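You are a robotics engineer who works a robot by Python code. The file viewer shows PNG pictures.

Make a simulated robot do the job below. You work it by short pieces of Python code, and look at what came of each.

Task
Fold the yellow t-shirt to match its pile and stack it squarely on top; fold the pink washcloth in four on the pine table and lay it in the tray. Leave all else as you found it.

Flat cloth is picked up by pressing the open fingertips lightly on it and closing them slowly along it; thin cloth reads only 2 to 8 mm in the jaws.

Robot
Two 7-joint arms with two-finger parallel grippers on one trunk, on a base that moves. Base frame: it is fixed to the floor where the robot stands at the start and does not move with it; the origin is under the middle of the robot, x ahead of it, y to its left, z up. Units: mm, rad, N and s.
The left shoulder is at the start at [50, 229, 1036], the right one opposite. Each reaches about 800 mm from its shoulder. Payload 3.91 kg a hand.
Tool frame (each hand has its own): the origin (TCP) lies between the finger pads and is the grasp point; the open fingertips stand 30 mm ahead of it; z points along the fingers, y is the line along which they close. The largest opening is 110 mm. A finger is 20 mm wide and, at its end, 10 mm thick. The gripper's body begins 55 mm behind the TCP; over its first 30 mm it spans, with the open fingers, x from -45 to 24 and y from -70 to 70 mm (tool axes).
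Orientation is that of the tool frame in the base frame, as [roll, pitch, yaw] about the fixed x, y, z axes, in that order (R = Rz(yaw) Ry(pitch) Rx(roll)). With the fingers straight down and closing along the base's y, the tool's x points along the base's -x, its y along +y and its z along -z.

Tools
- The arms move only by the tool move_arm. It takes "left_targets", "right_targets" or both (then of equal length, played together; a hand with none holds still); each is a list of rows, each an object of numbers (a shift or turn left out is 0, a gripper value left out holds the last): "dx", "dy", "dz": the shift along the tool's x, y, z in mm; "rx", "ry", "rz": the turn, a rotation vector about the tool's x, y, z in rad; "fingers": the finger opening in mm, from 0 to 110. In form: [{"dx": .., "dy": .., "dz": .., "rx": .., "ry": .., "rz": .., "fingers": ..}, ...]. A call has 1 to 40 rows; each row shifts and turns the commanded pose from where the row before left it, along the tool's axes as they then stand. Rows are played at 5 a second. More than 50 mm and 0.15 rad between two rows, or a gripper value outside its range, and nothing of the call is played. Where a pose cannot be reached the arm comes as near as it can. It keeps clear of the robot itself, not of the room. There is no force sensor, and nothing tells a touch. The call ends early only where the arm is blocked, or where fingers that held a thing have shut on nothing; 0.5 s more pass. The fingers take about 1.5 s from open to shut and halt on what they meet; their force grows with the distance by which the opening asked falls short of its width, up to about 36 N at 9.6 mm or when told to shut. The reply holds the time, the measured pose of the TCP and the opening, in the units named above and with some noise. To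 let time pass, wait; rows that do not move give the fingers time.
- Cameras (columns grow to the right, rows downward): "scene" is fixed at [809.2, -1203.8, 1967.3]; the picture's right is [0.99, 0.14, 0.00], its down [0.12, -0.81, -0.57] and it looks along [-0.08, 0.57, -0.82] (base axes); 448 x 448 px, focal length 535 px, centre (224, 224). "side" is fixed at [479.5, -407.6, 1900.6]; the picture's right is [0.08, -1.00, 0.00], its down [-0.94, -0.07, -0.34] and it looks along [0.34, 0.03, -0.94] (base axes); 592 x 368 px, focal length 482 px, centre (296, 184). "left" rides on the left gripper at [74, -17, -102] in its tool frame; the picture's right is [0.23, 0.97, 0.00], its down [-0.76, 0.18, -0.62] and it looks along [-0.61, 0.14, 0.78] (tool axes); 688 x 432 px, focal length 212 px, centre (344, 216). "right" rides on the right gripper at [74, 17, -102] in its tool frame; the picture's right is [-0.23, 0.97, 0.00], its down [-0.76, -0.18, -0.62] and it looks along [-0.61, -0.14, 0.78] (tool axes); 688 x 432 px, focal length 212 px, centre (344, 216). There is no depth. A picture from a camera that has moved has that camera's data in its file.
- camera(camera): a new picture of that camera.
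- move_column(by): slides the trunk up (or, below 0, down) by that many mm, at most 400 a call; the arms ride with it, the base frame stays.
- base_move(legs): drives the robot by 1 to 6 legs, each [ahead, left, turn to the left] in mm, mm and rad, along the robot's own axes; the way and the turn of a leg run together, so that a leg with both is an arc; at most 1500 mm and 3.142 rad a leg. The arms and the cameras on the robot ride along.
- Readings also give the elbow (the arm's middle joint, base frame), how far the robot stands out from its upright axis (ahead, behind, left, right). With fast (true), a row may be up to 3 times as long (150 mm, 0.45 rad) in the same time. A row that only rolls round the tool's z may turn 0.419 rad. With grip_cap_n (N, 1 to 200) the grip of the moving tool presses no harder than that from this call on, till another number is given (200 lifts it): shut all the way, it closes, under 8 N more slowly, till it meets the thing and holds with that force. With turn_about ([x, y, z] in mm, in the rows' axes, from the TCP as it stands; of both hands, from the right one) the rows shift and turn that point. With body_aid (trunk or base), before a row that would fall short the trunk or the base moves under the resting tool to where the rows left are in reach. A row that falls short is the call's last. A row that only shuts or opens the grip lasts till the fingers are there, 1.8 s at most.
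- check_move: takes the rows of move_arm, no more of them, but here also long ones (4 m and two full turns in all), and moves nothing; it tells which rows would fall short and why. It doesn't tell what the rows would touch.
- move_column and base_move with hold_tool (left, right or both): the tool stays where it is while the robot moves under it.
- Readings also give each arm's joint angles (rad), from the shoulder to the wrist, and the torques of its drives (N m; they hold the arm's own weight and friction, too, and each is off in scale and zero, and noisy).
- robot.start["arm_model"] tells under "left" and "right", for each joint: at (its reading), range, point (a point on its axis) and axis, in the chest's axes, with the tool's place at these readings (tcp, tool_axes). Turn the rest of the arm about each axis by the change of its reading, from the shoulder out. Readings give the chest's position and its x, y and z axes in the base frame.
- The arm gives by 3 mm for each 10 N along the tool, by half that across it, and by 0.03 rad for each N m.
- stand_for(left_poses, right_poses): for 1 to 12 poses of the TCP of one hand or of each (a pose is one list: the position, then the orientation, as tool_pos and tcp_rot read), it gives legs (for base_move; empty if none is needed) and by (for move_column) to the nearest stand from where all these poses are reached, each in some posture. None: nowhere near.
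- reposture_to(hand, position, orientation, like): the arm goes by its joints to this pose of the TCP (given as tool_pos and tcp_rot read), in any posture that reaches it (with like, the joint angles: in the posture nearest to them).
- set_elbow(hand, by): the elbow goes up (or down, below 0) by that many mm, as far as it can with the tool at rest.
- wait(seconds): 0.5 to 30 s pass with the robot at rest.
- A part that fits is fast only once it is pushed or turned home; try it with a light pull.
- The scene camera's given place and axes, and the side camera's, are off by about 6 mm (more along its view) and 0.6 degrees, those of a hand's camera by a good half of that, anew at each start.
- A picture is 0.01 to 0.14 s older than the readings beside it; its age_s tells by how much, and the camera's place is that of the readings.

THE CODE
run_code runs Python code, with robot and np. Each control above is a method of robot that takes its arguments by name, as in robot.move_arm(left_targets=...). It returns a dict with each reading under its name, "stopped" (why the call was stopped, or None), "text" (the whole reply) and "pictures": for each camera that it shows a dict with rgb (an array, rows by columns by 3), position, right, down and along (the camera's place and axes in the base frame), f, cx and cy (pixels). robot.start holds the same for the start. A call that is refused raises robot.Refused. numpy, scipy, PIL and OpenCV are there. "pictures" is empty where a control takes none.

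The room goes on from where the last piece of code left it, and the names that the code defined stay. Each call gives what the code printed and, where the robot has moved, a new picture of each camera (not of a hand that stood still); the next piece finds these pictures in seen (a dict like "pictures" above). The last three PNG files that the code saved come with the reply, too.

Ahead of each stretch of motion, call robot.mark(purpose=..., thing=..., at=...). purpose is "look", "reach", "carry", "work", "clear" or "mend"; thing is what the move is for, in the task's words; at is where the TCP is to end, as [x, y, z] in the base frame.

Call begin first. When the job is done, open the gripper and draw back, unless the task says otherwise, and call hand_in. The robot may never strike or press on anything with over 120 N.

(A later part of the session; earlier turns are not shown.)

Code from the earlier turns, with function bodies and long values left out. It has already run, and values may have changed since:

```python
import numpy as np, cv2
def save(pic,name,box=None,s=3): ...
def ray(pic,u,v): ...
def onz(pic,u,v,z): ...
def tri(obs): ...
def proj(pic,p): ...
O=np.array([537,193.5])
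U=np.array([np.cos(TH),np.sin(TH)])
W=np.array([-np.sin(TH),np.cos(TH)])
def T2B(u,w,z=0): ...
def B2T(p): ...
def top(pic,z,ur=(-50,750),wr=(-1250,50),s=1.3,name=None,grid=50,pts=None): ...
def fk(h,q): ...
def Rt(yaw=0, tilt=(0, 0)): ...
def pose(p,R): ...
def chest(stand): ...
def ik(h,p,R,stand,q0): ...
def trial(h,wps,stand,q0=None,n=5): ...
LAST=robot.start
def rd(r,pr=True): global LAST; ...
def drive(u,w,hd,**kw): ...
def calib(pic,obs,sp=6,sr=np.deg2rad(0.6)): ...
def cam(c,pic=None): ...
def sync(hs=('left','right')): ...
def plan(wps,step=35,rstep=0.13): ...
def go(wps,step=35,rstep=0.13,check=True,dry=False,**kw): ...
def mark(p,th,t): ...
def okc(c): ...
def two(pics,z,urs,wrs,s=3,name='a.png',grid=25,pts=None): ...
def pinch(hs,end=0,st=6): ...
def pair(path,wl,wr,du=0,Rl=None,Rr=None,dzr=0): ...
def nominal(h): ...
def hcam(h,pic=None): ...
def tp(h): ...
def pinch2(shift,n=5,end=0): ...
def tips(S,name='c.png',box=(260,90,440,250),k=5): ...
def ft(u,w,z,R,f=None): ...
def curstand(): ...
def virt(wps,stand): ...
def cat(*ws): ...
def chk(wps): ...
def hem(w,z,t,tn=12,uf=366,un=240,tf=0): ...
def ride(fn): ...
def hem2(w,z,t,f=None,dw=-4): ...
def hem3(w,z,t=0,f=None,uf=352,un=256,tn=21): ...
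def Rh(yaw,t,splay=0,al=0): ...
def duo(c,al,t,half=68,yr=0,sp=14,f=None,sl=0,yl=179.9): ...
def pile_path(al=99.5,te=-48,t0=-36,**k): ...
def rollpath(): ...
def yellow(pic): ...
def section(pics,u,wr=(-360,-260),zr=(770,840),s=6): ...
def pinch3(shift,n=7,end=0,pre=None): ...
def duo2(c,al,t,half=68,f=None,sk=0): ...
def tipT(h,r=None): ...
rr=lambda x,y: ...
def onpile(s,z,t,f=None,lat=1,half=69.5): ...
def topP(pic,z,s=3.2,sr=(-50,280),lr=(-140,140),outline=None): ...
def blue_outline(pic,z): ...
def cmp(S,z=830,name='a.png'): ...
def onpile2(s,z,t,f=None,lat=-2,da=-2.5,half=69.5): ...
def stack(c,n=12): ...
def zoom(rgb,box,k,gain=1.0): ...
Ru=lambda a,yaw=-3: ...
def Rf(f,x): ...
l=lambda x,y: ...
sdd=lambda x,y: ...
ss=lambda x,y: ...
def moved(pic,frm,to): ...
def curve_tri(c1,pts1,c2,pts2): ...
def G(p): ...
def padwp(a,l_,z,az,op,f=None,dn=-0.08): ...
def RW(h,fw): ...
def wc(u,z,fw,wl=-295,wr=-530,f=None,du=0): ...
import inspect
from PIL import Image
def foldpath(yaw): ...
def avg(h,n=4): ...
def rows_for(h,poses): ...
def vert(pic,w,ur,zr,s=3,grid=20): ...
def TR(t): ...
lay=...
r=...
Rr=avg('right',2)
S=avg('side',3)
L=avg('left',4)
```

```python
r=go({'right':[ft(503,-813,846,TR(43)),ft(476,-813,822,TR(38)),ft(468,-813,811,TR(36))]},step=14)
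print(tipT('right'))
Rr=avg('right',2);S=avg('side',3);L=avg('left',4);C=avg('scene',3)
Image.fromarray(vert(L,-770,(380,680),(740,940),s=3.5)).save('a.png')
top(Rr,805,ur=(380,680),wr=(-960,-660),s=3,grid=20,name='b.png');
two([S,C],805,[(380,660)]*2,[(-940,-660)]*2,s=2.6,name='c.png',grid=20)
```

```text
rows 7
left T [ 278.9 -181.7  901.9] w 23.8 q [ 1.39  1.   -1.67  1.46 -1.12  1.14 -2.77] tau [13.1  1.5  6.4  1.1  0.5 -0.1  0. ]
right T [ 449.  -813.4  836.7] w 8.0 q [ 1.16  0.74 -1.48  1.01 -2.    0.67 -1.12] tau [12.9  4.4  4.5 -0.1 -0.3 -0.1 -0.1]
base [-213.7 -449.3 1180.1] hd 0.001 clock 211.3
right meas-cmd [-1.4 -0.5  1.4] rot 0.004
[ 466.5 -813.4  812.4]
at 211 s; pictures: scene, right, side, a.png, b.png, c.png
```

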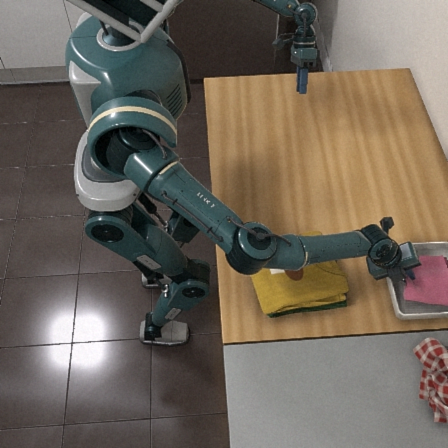

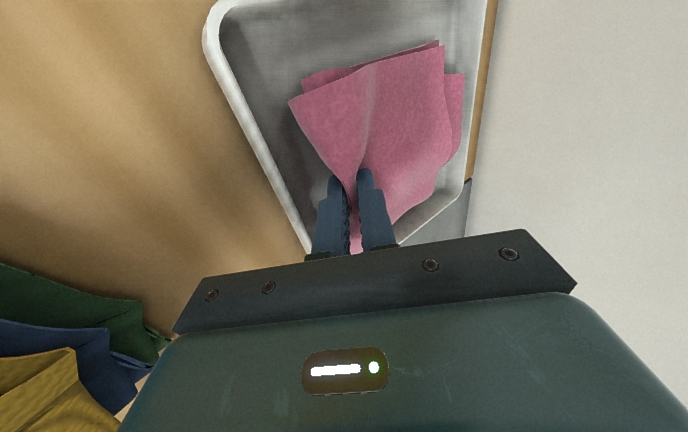

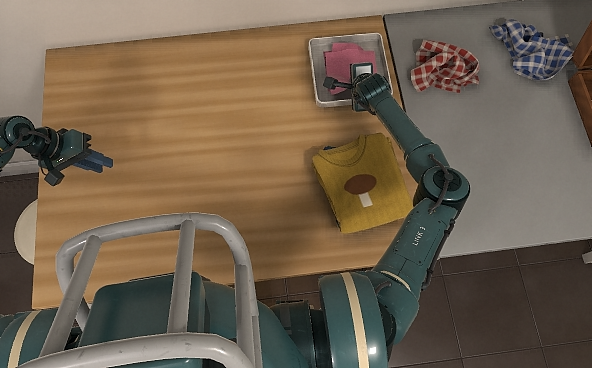

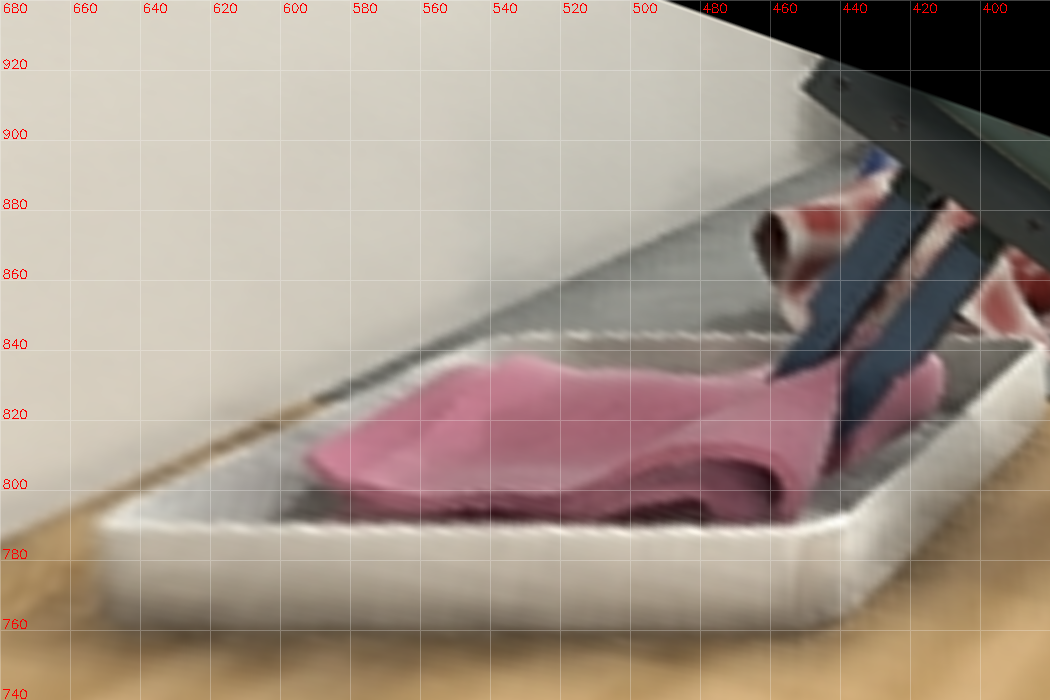

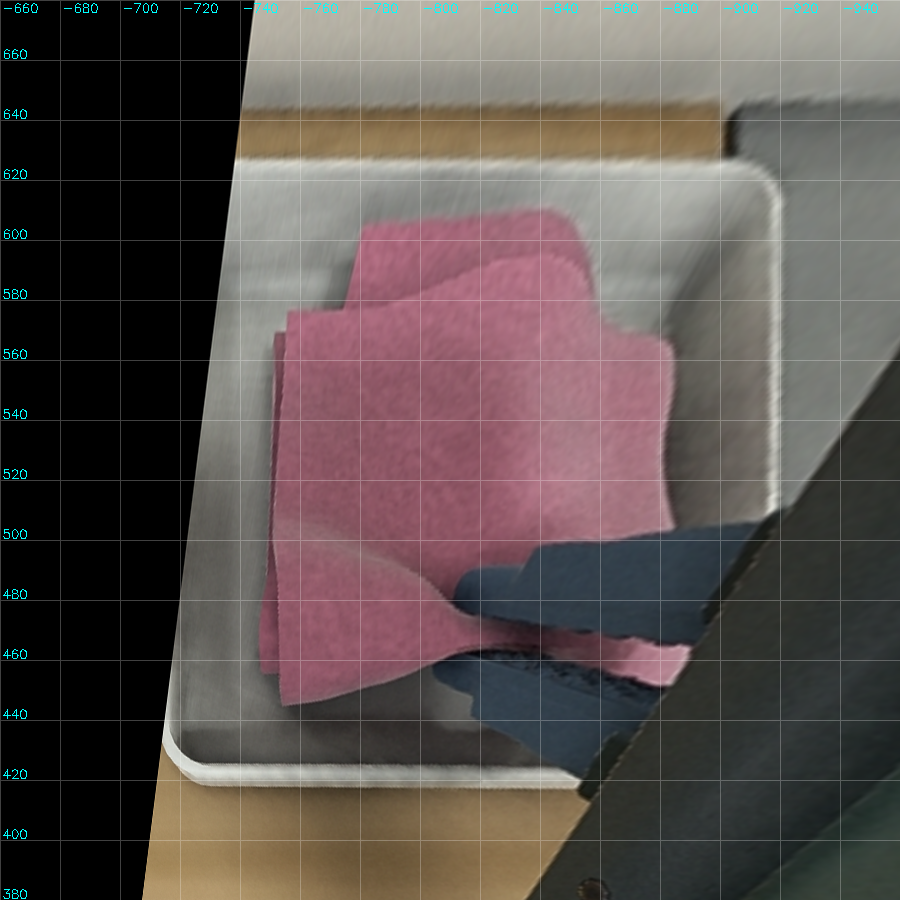

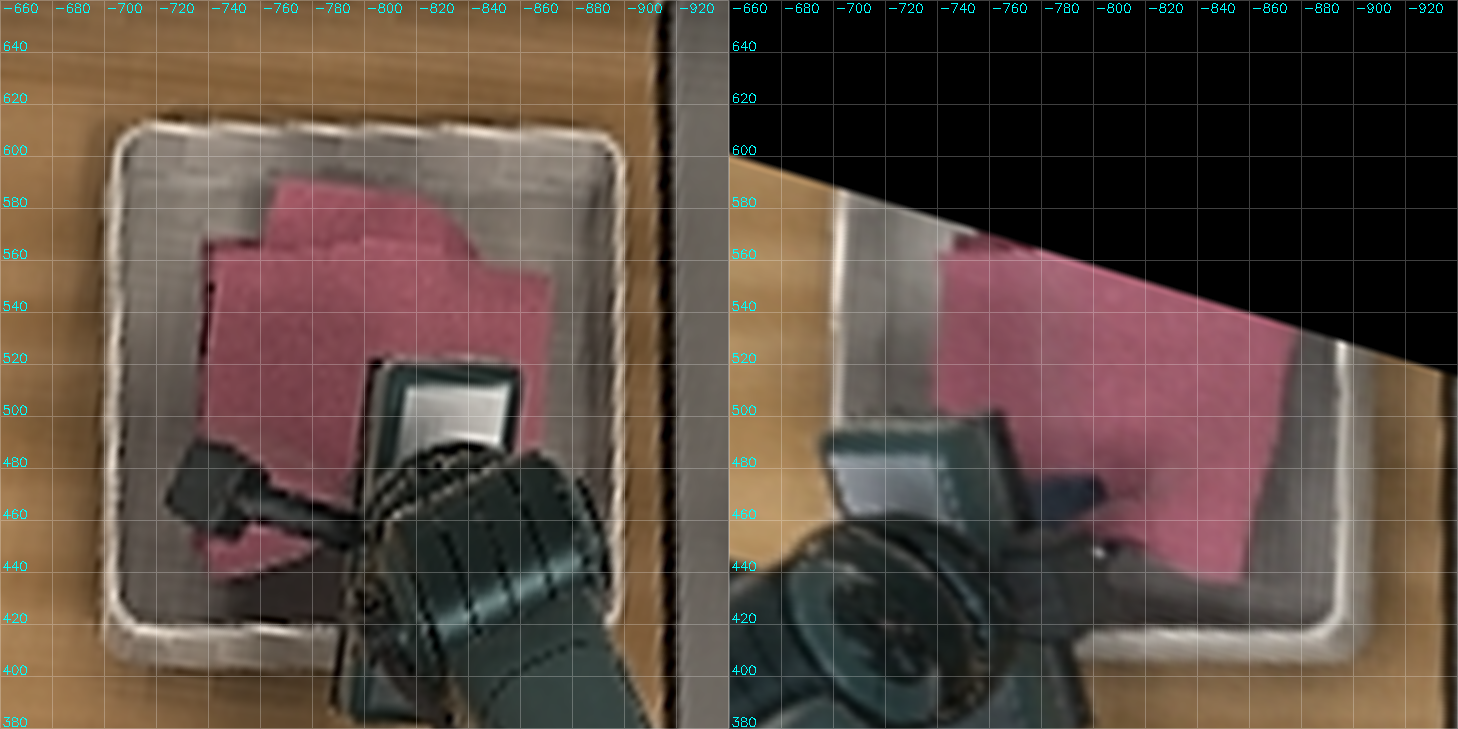

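```python
mark('clear','pink washcloth',(425,-813,905))
R=TR(36)
go({'right':[ft(469,-813,808,R,22)]},step=10)
r=go({'right':[ft(452,-813,828,R,22),ft(440,-813,852,TR(37),22),ft(445,-808,880,TR(40),22)]},step=[11,16,20])
print(tipT('right'))
Rr=avg('right',3);S=avg('side',3);L=avg('left',4);C=avg('scene',3)
print(B2T(Rr['position']))
Image.fromarray(vert(L,-770,(380,680),(740,940),s=3.5)).save('a.png')
top(Rr,805,ur=(380,680),wr=(-960,-660),s=3,grid=20,name='b.png');
two([S,C],805,[(380,660)]*2,[(-940,-660)]*2,s=2.6,name='c.png',grid=20)
```

```text
rows 1
left T [ 278.9 -181.7  902. ] w 23.8 q [ 1.39  1.   -1.67  1.46 -1.12  1.14 -2.77] tau [13.2  1.5  6.4  1.1  0.4 -0.1  0. ]
right T [ 449.9 -813.4  833.4] w 21.9 q [ 1.16  0.73 -1.48  0.99 -2.    0.66 -1.13] tau [14.2  3.4  4.4 -0.4 -0.2 -0.2 -0.1]
base [-213.7 -449.3 1180.1] hd 0.001 clock 211.9
right meas-cmd [-1.5 -0.5  1.1] rot 0.004
rows 6
left T [ 278.9 -181.8  901.9] w 23.8 q [ 1.39  1.   -1.67  1.46 -1.12  1.14 -2.77] tau [13.3  1.7  6.6  1.2  0.4 -0.1  0. ]
right T [ 424.6 -808.2  904.4] w 21.9 q [ 1.22  0.92 -1.45  1.35 -2.15  0.77 -0.92] tau [13.   3.6  5.5 -0.4 -0.3 -0.4 -0.2]
base [-213.7 -449.4 1180.1] hd 0.001 clock 213.6
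right meas-cmd [-1.1 -0.3  1.4] rot 0.004
[ 443.8 -808.4  881.4]
[ 369.9 -732.9  988.3]
at 214 s; pictures: scene, right, side, a.png, b.png, c.png
```

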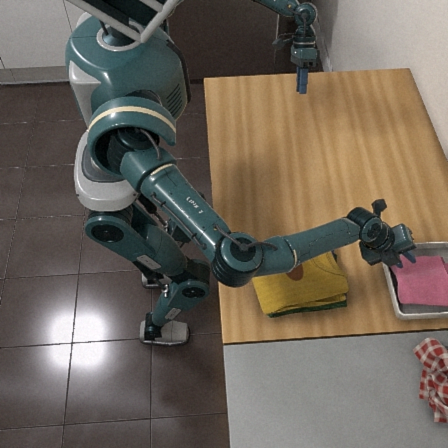

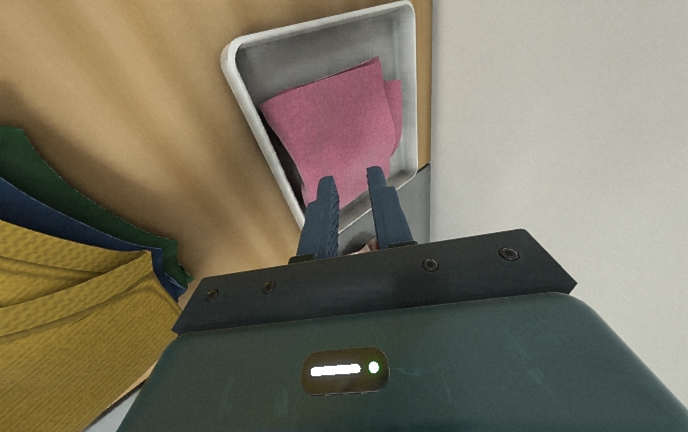

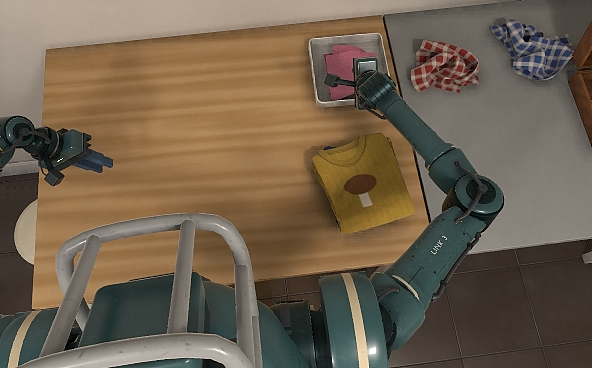

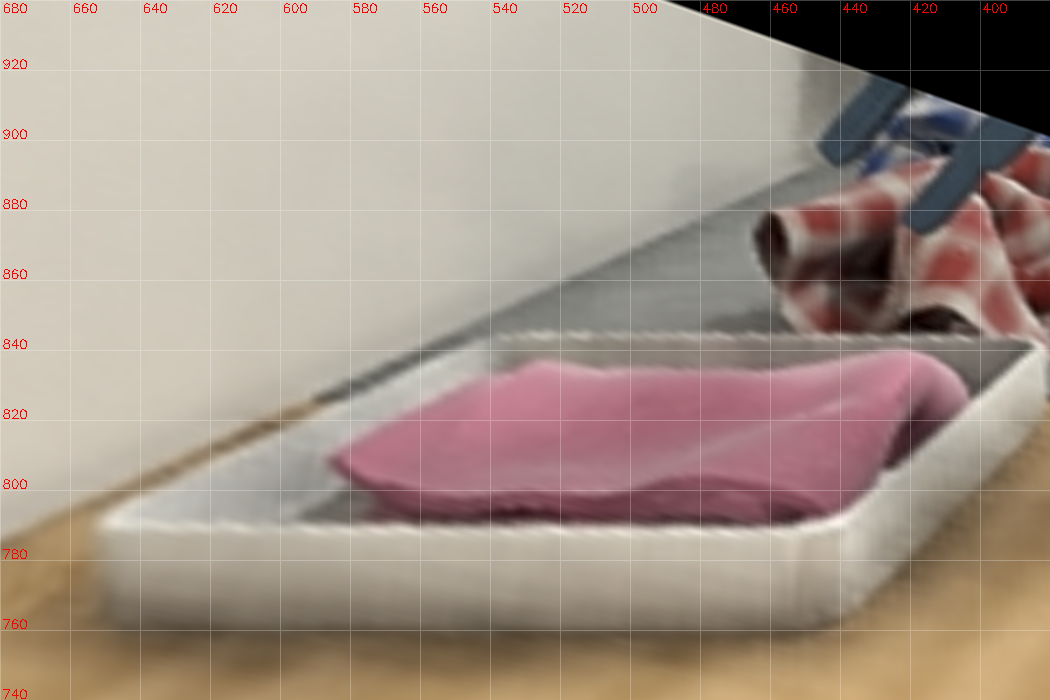

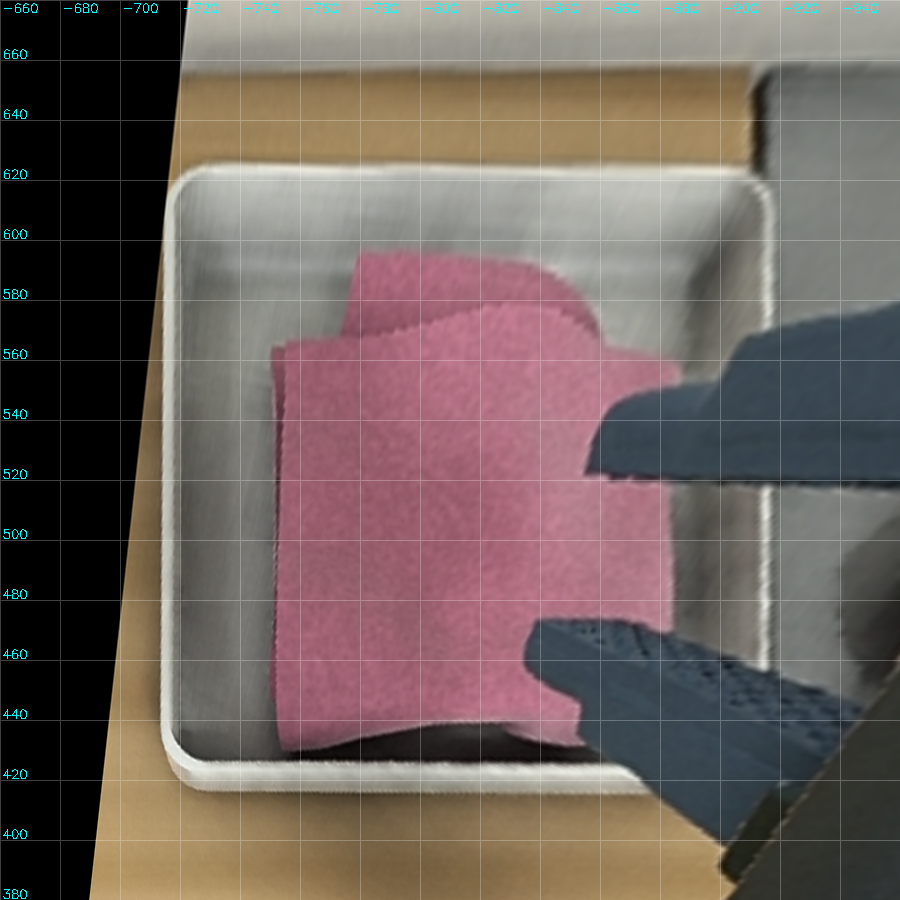

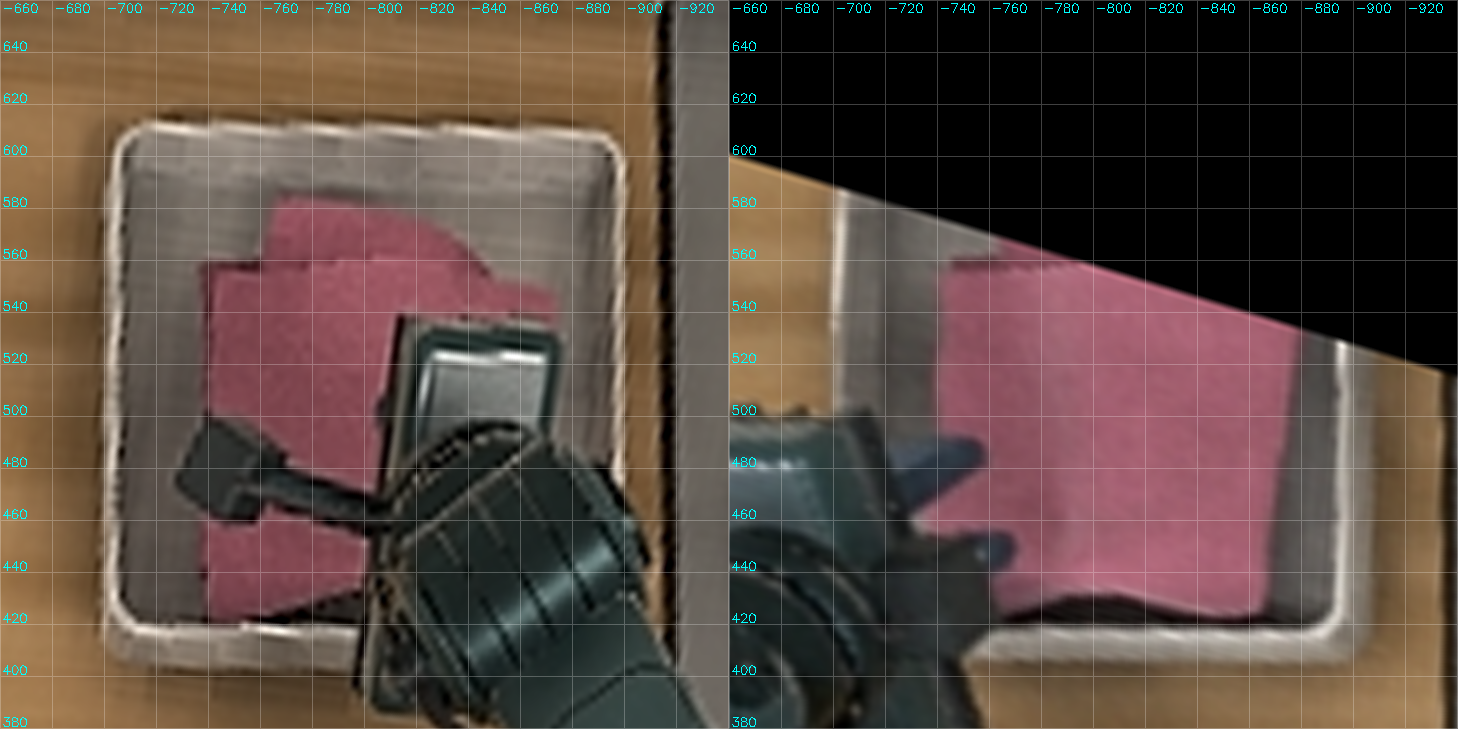

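```python
mark('work','pink washcloth',(545,-815,825))
R=TR(41)
wp={'right':[ft(520,-825,868,R,0),ft(562,-829,835,R,0),ft(565,-826,820,R,0),ft(565,-814,801,R,0)]}
r=go(wp,step=[35,28,12,9])
print(tipT('right'))
Rr=avg('right',3);S=avg('side',3);L=avg('left',4)
print(B2T(Rr['position']))
Image.fromarray(vert(L,-770,(380,680),(740,940),s=3.5)).save('a.png')
top(Rr,797,ur=(400,660),wr=(-940,-700),s=3.5,grid=20,name='b.png');
```

```text
rows 8
CHECK: right hand would fall short: row 4, 5, 6, 8 (row 4: the arm is stretched; short by 15.0 mm and 0.0 rad; the last pose is in reach with the trunk moved by -100.0 mm; with body_aid the robot looks for a place from which the rows are in reach)
Traceback (most recent call last):
  File "code107", line 4, in <module>
    r=go(wp,step=[35,28,12,9])
  File "code9", line 66, in go
    if not okc(c): print('CHECK:',c['text']);raise RuntimeError('check')
                                             ^^^^^^^^^^^^^^^^^^^^^^^^^^^
RuntimeError: check
at 214 s; pictures: scene, side
```

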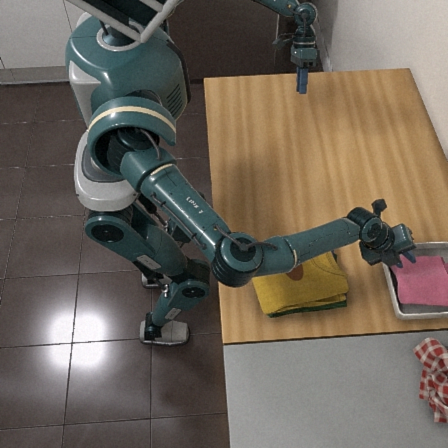

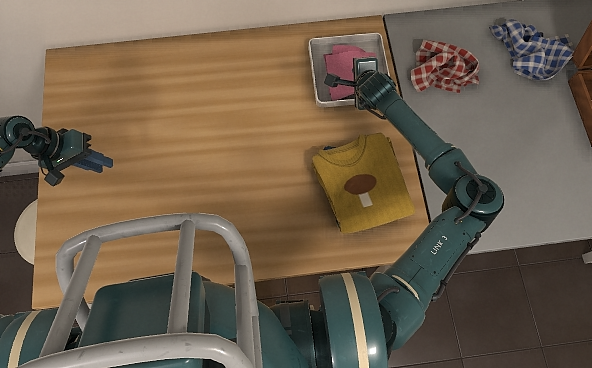

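```python
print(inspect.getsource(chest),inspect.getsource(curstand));print(curstand())
st=curstand()
for dz in (60,80,100,130):
  for t in (38,41):
    R=Rh(0,t,0,-95)
    wp={'right':[ft(520,-825,868,R,0),ft(562,-829,835,R,0),ft(565,-826,820,R,0),ft(565,-814,801,R,0)]}
    print(dz,t,end=' ');chk(virt(wp,(st[0],st[1],st[2],st[3]-dz)))
```

```text
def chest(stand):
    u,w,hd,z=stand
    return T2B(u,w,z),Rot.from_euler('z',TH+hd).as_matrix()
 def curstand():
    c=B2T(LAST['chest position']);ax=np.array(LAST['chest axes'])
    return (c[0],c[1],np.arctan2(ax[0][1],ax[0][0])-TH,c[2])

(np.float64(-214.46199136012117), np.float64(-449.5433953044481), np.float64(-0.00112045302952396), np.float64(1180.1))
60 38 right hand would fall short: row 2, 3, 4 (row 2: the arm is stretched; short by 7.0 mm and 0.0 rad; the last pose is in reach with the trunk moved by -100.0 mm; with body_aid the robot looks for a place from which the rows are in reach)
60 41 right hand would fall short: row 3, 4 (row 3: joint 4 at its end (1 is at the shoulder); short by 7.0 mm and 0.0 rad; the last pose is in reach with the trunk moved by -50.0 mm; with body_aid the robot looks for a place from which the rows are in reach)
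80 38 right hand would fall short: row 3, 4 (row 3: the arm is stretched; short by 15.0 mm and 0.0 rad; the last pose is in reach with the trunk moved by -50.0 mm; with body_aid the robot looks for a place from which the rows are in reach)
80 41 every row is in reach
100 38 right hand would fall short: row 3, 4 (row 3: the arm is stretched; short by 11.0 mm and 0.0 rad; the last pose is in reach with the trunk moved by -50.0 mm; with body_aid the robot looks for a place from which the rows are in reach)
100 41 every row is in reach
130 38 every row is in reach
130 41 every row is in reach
at 214 s; pictures: scene, side
```

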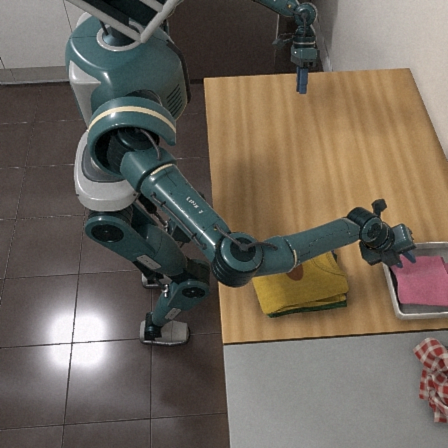

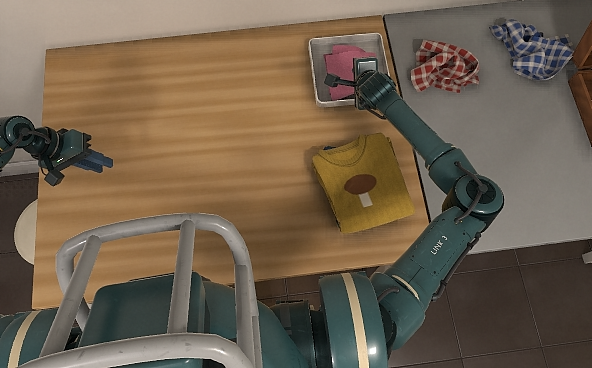

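```python
print(LAST['text'][-900:])
for t,u,al in ((43,555,-97),(44,556,-97),(45,558,-97),(43,550,-97),(46,560,-97)):
    R=Rh(0,t,0,al)
    wp={'right':[ft(520,-825,868,R,0),ft(u-3,-829,835,R,0),ft(u,-826,820,R,0),ft(u,-814,801,R,0)]}
    print(t,u,end=' ');chk(wp)
```

```text
clock: 213.6
left_tool_pos: [847.2, 72.6, 901.9]
left_tcp_rot: [-2.625, -0.065, -2.876]
left_width: 23.8
left_joint angles: [1.389, 0.997, -1.667, 1.461, -1.122, 1.138, -2.766]
left_joint torques: [13.26, 1.73, 6.62, 1.2, 0.43, -0.12, 0.03]
left_elbow: [548.9, 224.9, 1145.1]
right_tool_pos: [1117.9, -510.8, 904.4]
right_tcp_rot: [2.445, 0.002, 1.768]
right_width: 21.9
right_joint angles: [1.223, 0.915, -1.45, 1.346, -2.152, 0.77, -0.922]
right_joint torques: [12.97, 3.61, 5.55, -0.41, -0.27, -0.39, -0.21]
right_elbow: [750.9, -693.9, 1113.0]
right joints allow a turn about the tool's z of: [4.712, -2.269]
trunk travel left (down, up): [-400.0, 103.0]
robot x, y, heading: [419.7, -290.1, 0.207]
stands out: [680.0, 300.0, 540.0, 520.0]
chest position: [419.0, -290.4, 1180.1]
chest axes: [[0.9791, 0.2034, 0.0], [-0.2034, 0.9791, 0.0], [0.0, 0.0, 1.0]]
43 555 right hand would fall short: row 3, 4 (row 3: the arm is stretched; short by 12.0 mm and 0.0 rad; the last pose is in reach with the trunk moved by -50.0 mm; with body_aid the robot looks for a place from which the rows are in reach)
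44 556 right hand would fall short: row 3, 4 (row 3: the arm is stretched; short by 10.0 mm and 0.0 rad; the last pose is in reach with the trunk moved by -50.0 mm; with body_aid the robot looks for a place from which the rows are in reach)
45 558 right hand would fall short: row 3, 4 (row 3: the arm is stretched; short by 9.0 mm and 0.0 rad; the last pose is in reach with the trunk moved by -50.0 mm; with body_aid the robot looks for a place from which the rows are in reach)
43 550 right hand would fall short: row 4 (row 4: the arm is stretched; short by 21.0 mm and 0.0 rad; the last pose is in reach with the trunk moved by -50.0 mm; with body_aid the robot looks for a place from which the rows are in reach)
46 560 right hand would fall short: row 3, 4 (row 3: the arm is stretched; short by 11.0 mm and 0.0 rad; the last pose is in reach with the trunk moved by -50.0 mm; with body_aid the robot looks for a place from which the rows are in reach)
at 214 s; pictures: scene, side
```

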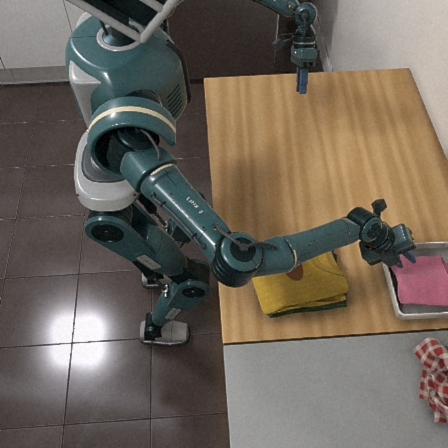

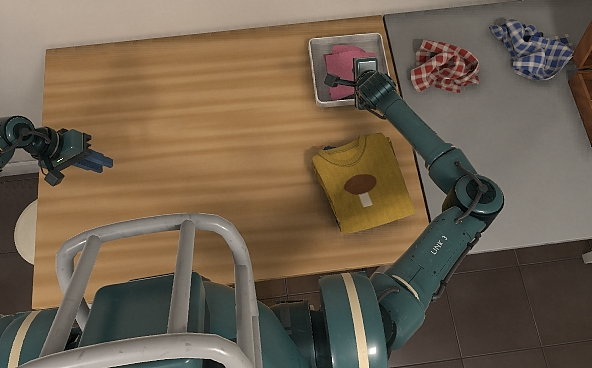

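```python
print(robot.start['chest position'])
mark('reach','pink washcloth',(545,-815,825))
r=rd(robot.move_column(by=-100,hold_tool='both'))
print(r['stopped'],tipT('left'),tipT('right'),r['right_elbow'],r['left_elbow'])
sync()
mark('work','pink washcloth',(545,-815,825))
R=Rh(0,41,0,-94)
wp={'right':[ft(520,-825,868,R,0),ft(561,-829,835,R,0),ft(564,-826,820,R,0),ft(564,-814,801,R,0)]}
r=go(wp,step=[35,28,12,9])
print(tipT('right'))
Rr=avg('right',3);S=avg('side',3);L=avg('left',4)
print(B2T(Rr['position']))
Image.fromarray(vert(L,-770,(380,680),(740,940),s=3.5)).save('a.png')
top(Rr,797,ur=(400,660),wr=(-940,-700),s=3.5,grid=20,name='b.png');
```

```text
[0.1, 0.2, 1036.0]
left T [ 278.8 -181.3  902.2] w 23.8 q [ 1.57  1.04 -1.61  1.53 -1.09  1.32 -2.65] tau [12.6  0.5  6.5  0.3  0.4 -0.2  0. ]
right T [ 424.5 -808.2  904.2] w 21.9 q [ 1.4   0.97 -1.42  1.44 -2.03  0.96 -0.99] tau [12.9  2.8  5.9 -0.1 -0.4 -0.2 -0.1]
base [-213.7 -449.4 1082.3] hd 0.001 clock 215.8
None [ 278.  -196.2  876.1] [ 443.7 -808.4  881.2] [750.0, -704.9, 1053.0] [538.9, 231.0, 1081.1]
rows 8
left T [ 278.1 -181.4  902.2] w 23.8 q [ 1.57  1.04 -1.61  1.53 -1.09  1.32 -2.65] tau [12.6  0.1  6.5  0.7  0.4 -0.2  0. ]
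right T [ 545.4 -813.9  828.4] w 0.0 q [ 1.35  0.35 -1.32  0.29 -1.8   0.69 -1.57] tau [11.5  0.8  0.5 -0.   0.2  0.6 -0.2]
base [-213.7 -449.4 1082.6] hd 0.001 clock 217.9
right meas-cmd [ 1.  -1.3  4.8] rot 0.009
[ 565.2 -815.3  805.9]
[ 493.2 -735.3  911.1]
at 218 s; pictures: scene, right, side, a.png, b.png
```

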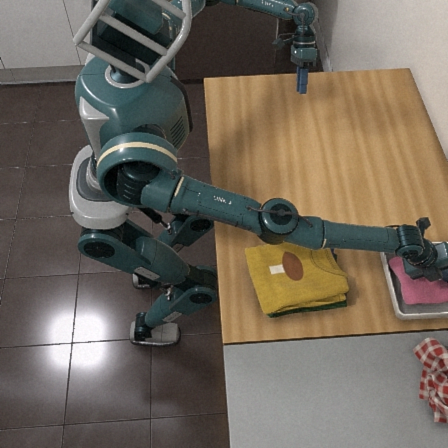

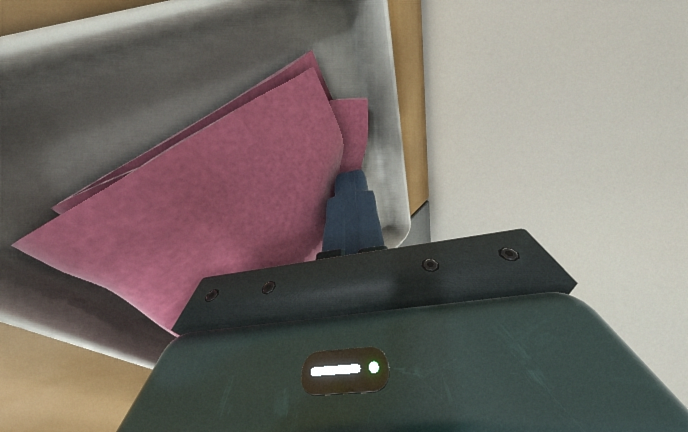

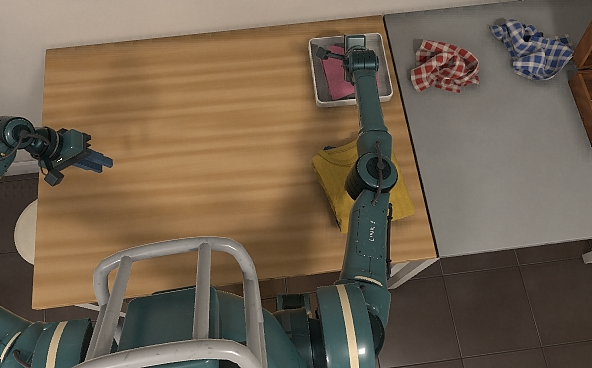

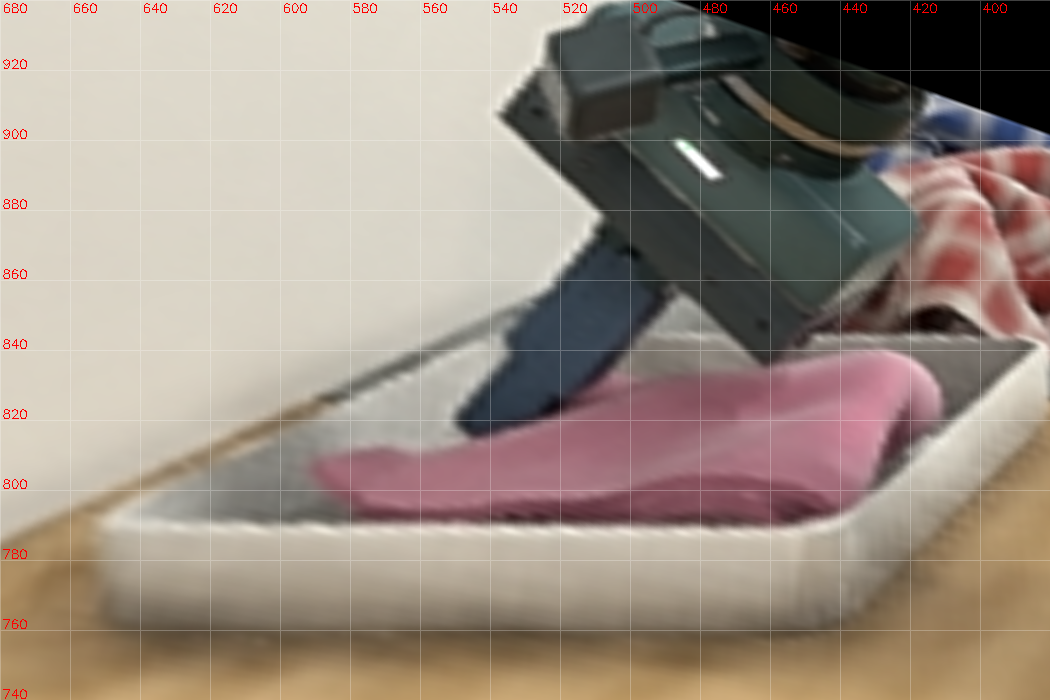

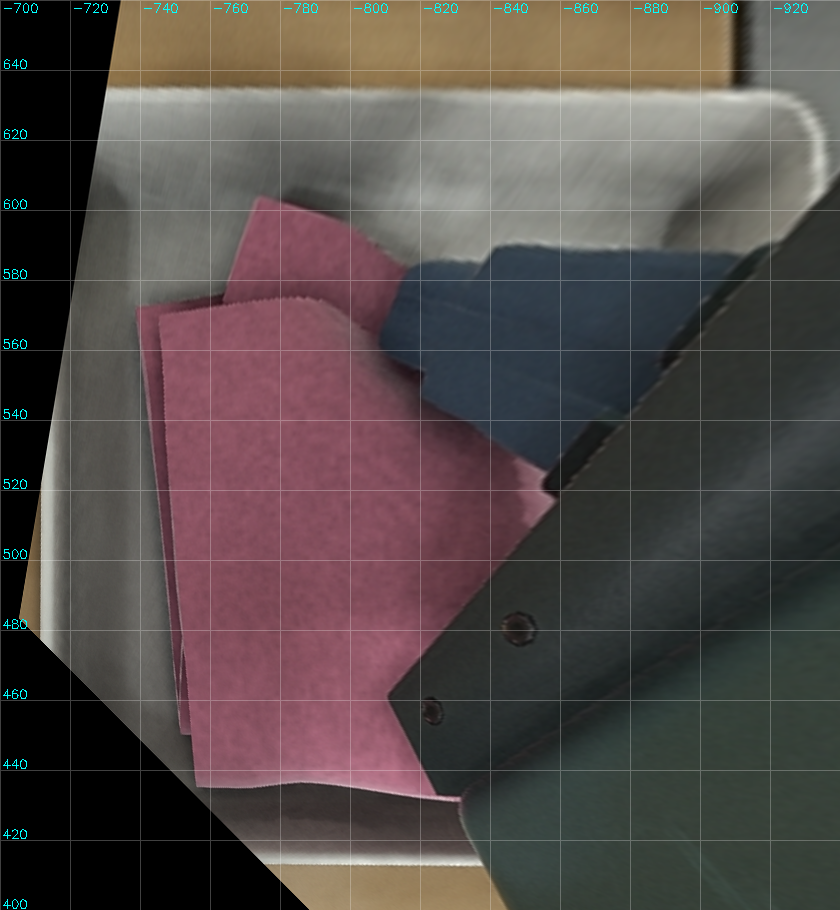

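```python
mark('reach','pink washcloth',(480,-812,885))
R=Rh(0,41,0,-94)
r=go({'right':[ft(562,-814,822,R,0),ft(535,-812,855,Rh(0,39,0,-93),0),ft(500,-811,862,Rh(0,36,0,-92),0)]},step=[14,25,25])
print(tipT('right'))
Rr=avg('right',4);S=avg('side',3);L=avg('left',4);C=avg('scene',3)
print(B2T(Rr['position']))
Image.fromarray(vert(L,-770,(380,680),(740,940),s=3.5)).save('a.png')
top(Rr,800,ur=(400,660),wr=(-940,-700),s=3.5,grid=20,name='b.png');
two([S,C],800,[(380,660)]*2,[(-940,-660)]*2,s=2.6,name='c.png',grid=20)
```

```text
rows 5
left T [ 278.9 -181.2  901.9] w 23.8 q [ 1.57  1.04 -1.61  1.53 -1.09  1.32 -2.65] tau [13.1  0.4  6.5  0.9  0.4 -0.1  0.1]
right T [ 482.2 -810.3  886.9] w 0.0 q [ 1.42  0.73 -1.42  1.02 -1.92  0.96 -1.18] tau [15.   1.9  5.1 -0.4 -0.2 -0.3 -0.1]
base [-213.7 -449.3 1082.3] hd 0.001 clock 219.4
right meas-cmd [-0.2  0.1  0.6] rot 0.003
[ 499.9 -810.9  862.7]
[ 435.2 -733.9  974.5]
at 219 s; pictures: scene, right, side, a.png, b.png, c.png
```

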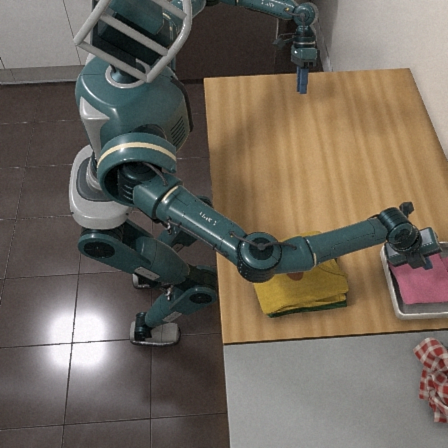

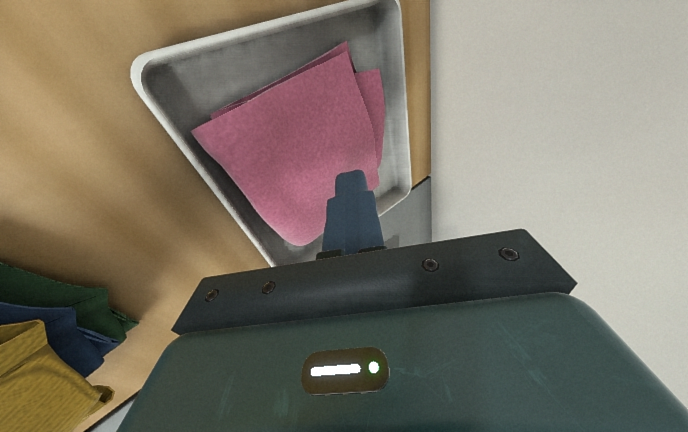

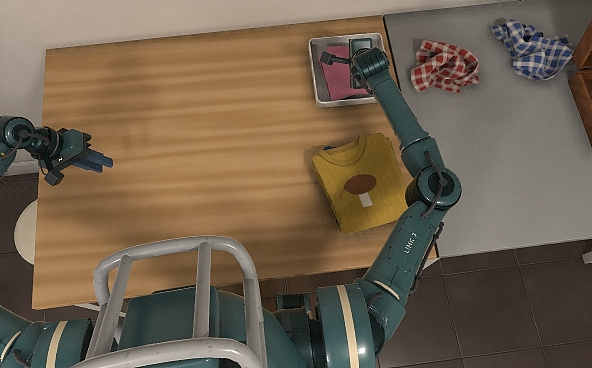

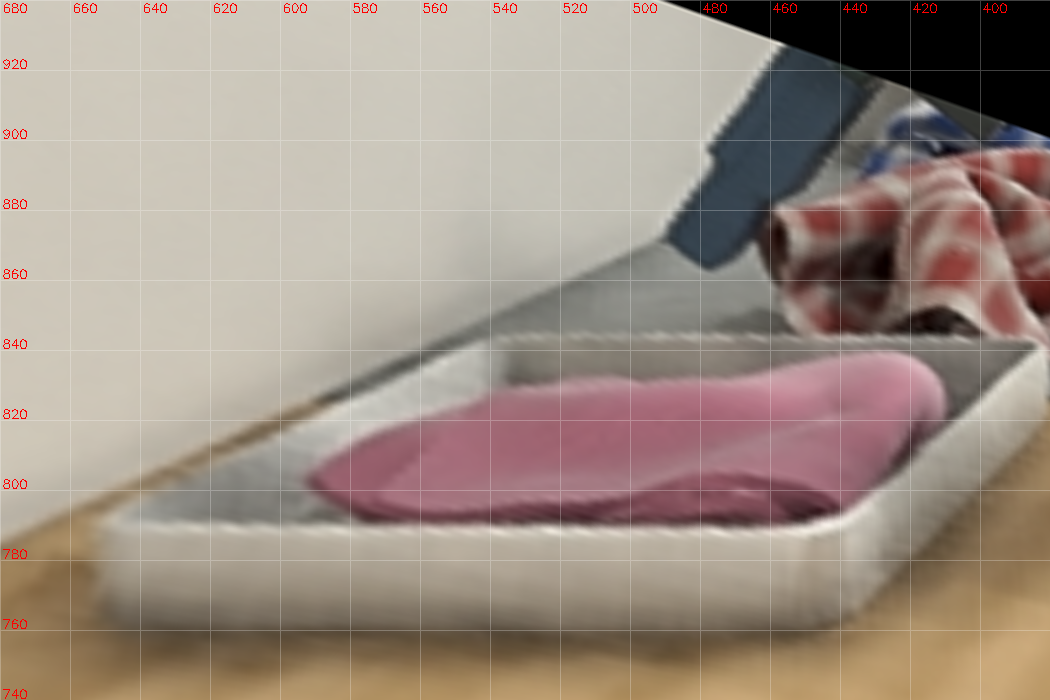

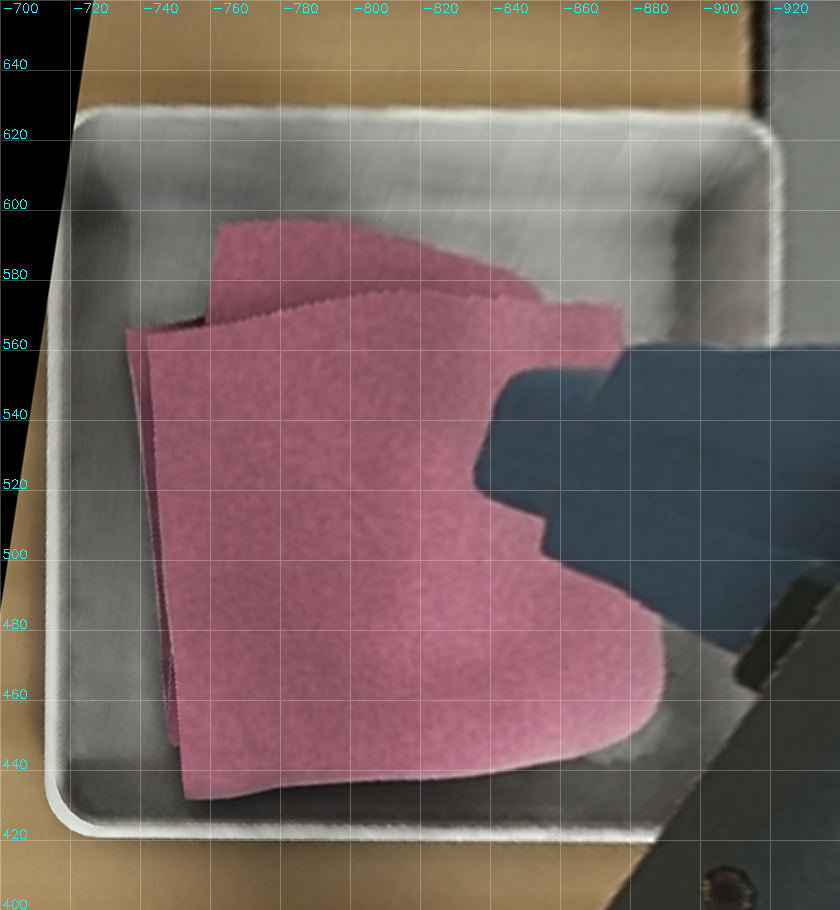

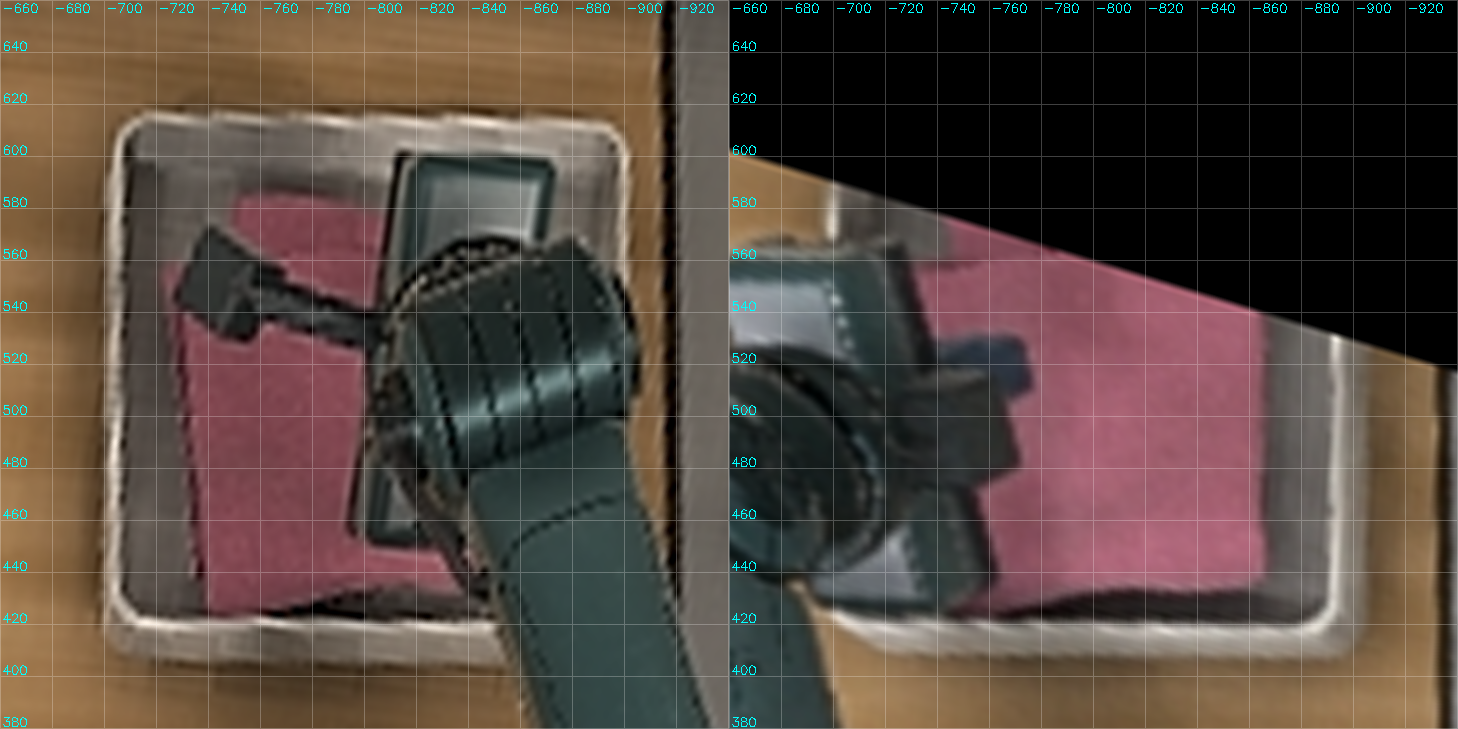

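```python
mark('work','pink washcloth',(448,-842,831))
R=TR(32)
r=go({'right':[ft(470,-838,842,R,0),ft(464,-842,822,R,0),ft(464,-842,806,R,0)]},step=[22,14,10])
print(tipT('right'))
Lp=avg('left',3)
mark('clear','pink washcloth',(300,-600,985))
r=go({'right':[ft(464,-842,830,R,0),ft(450,-820,890,R,20),ft(390,-700,950,Rh(0,30,0,-80),60),ft(315,-590,960,Rh(0,28,0,-70),60)]},step=[15,30,42,42])
Rr=avg('right',4);S=avg('side',4);L=avg('left',4);C=avg('scene',4)
Image.fromarray(np.vstack([vert(Lp,-770,(380,680),(750,900),s=3.2),vert(L,-770,(380,680),(750,900),s=3.2)])).save('a.png')
two([S,C],800,[(380,660)]*2,[(-940,-660)]*2,s=2.6,name='b.png',grid=20)
Image.fromarray(S['rgb']).resize((1184,736),Image.LANCZOS).save('c.png')
```

```text
rows 6
left T [ 278.8 -181.3  902.1] w 23.8 q [ 1.57  1.04 -1.61  1.53 -1.09  1.32 -2.65] tau [12.9  0.2  6.8  0.5  0.5 -0.1  0. ]
right T [ 448.4 -842.5  831.4] w 0.0 q [ 1.32  0.83 -1.42  1.07 -1.86  0.91 -1.26] tau [12.9  3.5  4.3 -0.3 -0.2 -0.1 -0.1]
base [-213.7 -449.3 1082.3] hd 0.001 clock 221.0
right meas-cmd [ 0.3 -0.6 -0. ] rot 0.007
[ 464.4 -842.5  806. ]
rows 11
left T [ 278.9 -181.5  902.2] w 23.8 q [ 1.58  1.04 -1.62  1.53 -1.08  1.32 -2.65] tau [12.3  0.5  6.8  0.7  0.5 -0.2  0. ]
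right T [ 301.2 -595.   986.3] w 60.0 q [ 1.61  0.77 -1.38  1.88 -1.81  1.41 -0.81] tau [11.5  1.9  5.9 -2.1 -0.3 -0.2 -0.2]
base [-213.7 -449.4 1080.2] hd 0.001 clock 224.2
right meas-cmd [-0.6 -0.1 -0.2] rot 0.006
at 224 s; pictures: scene, right, side, a.png, b.png, c.png
```

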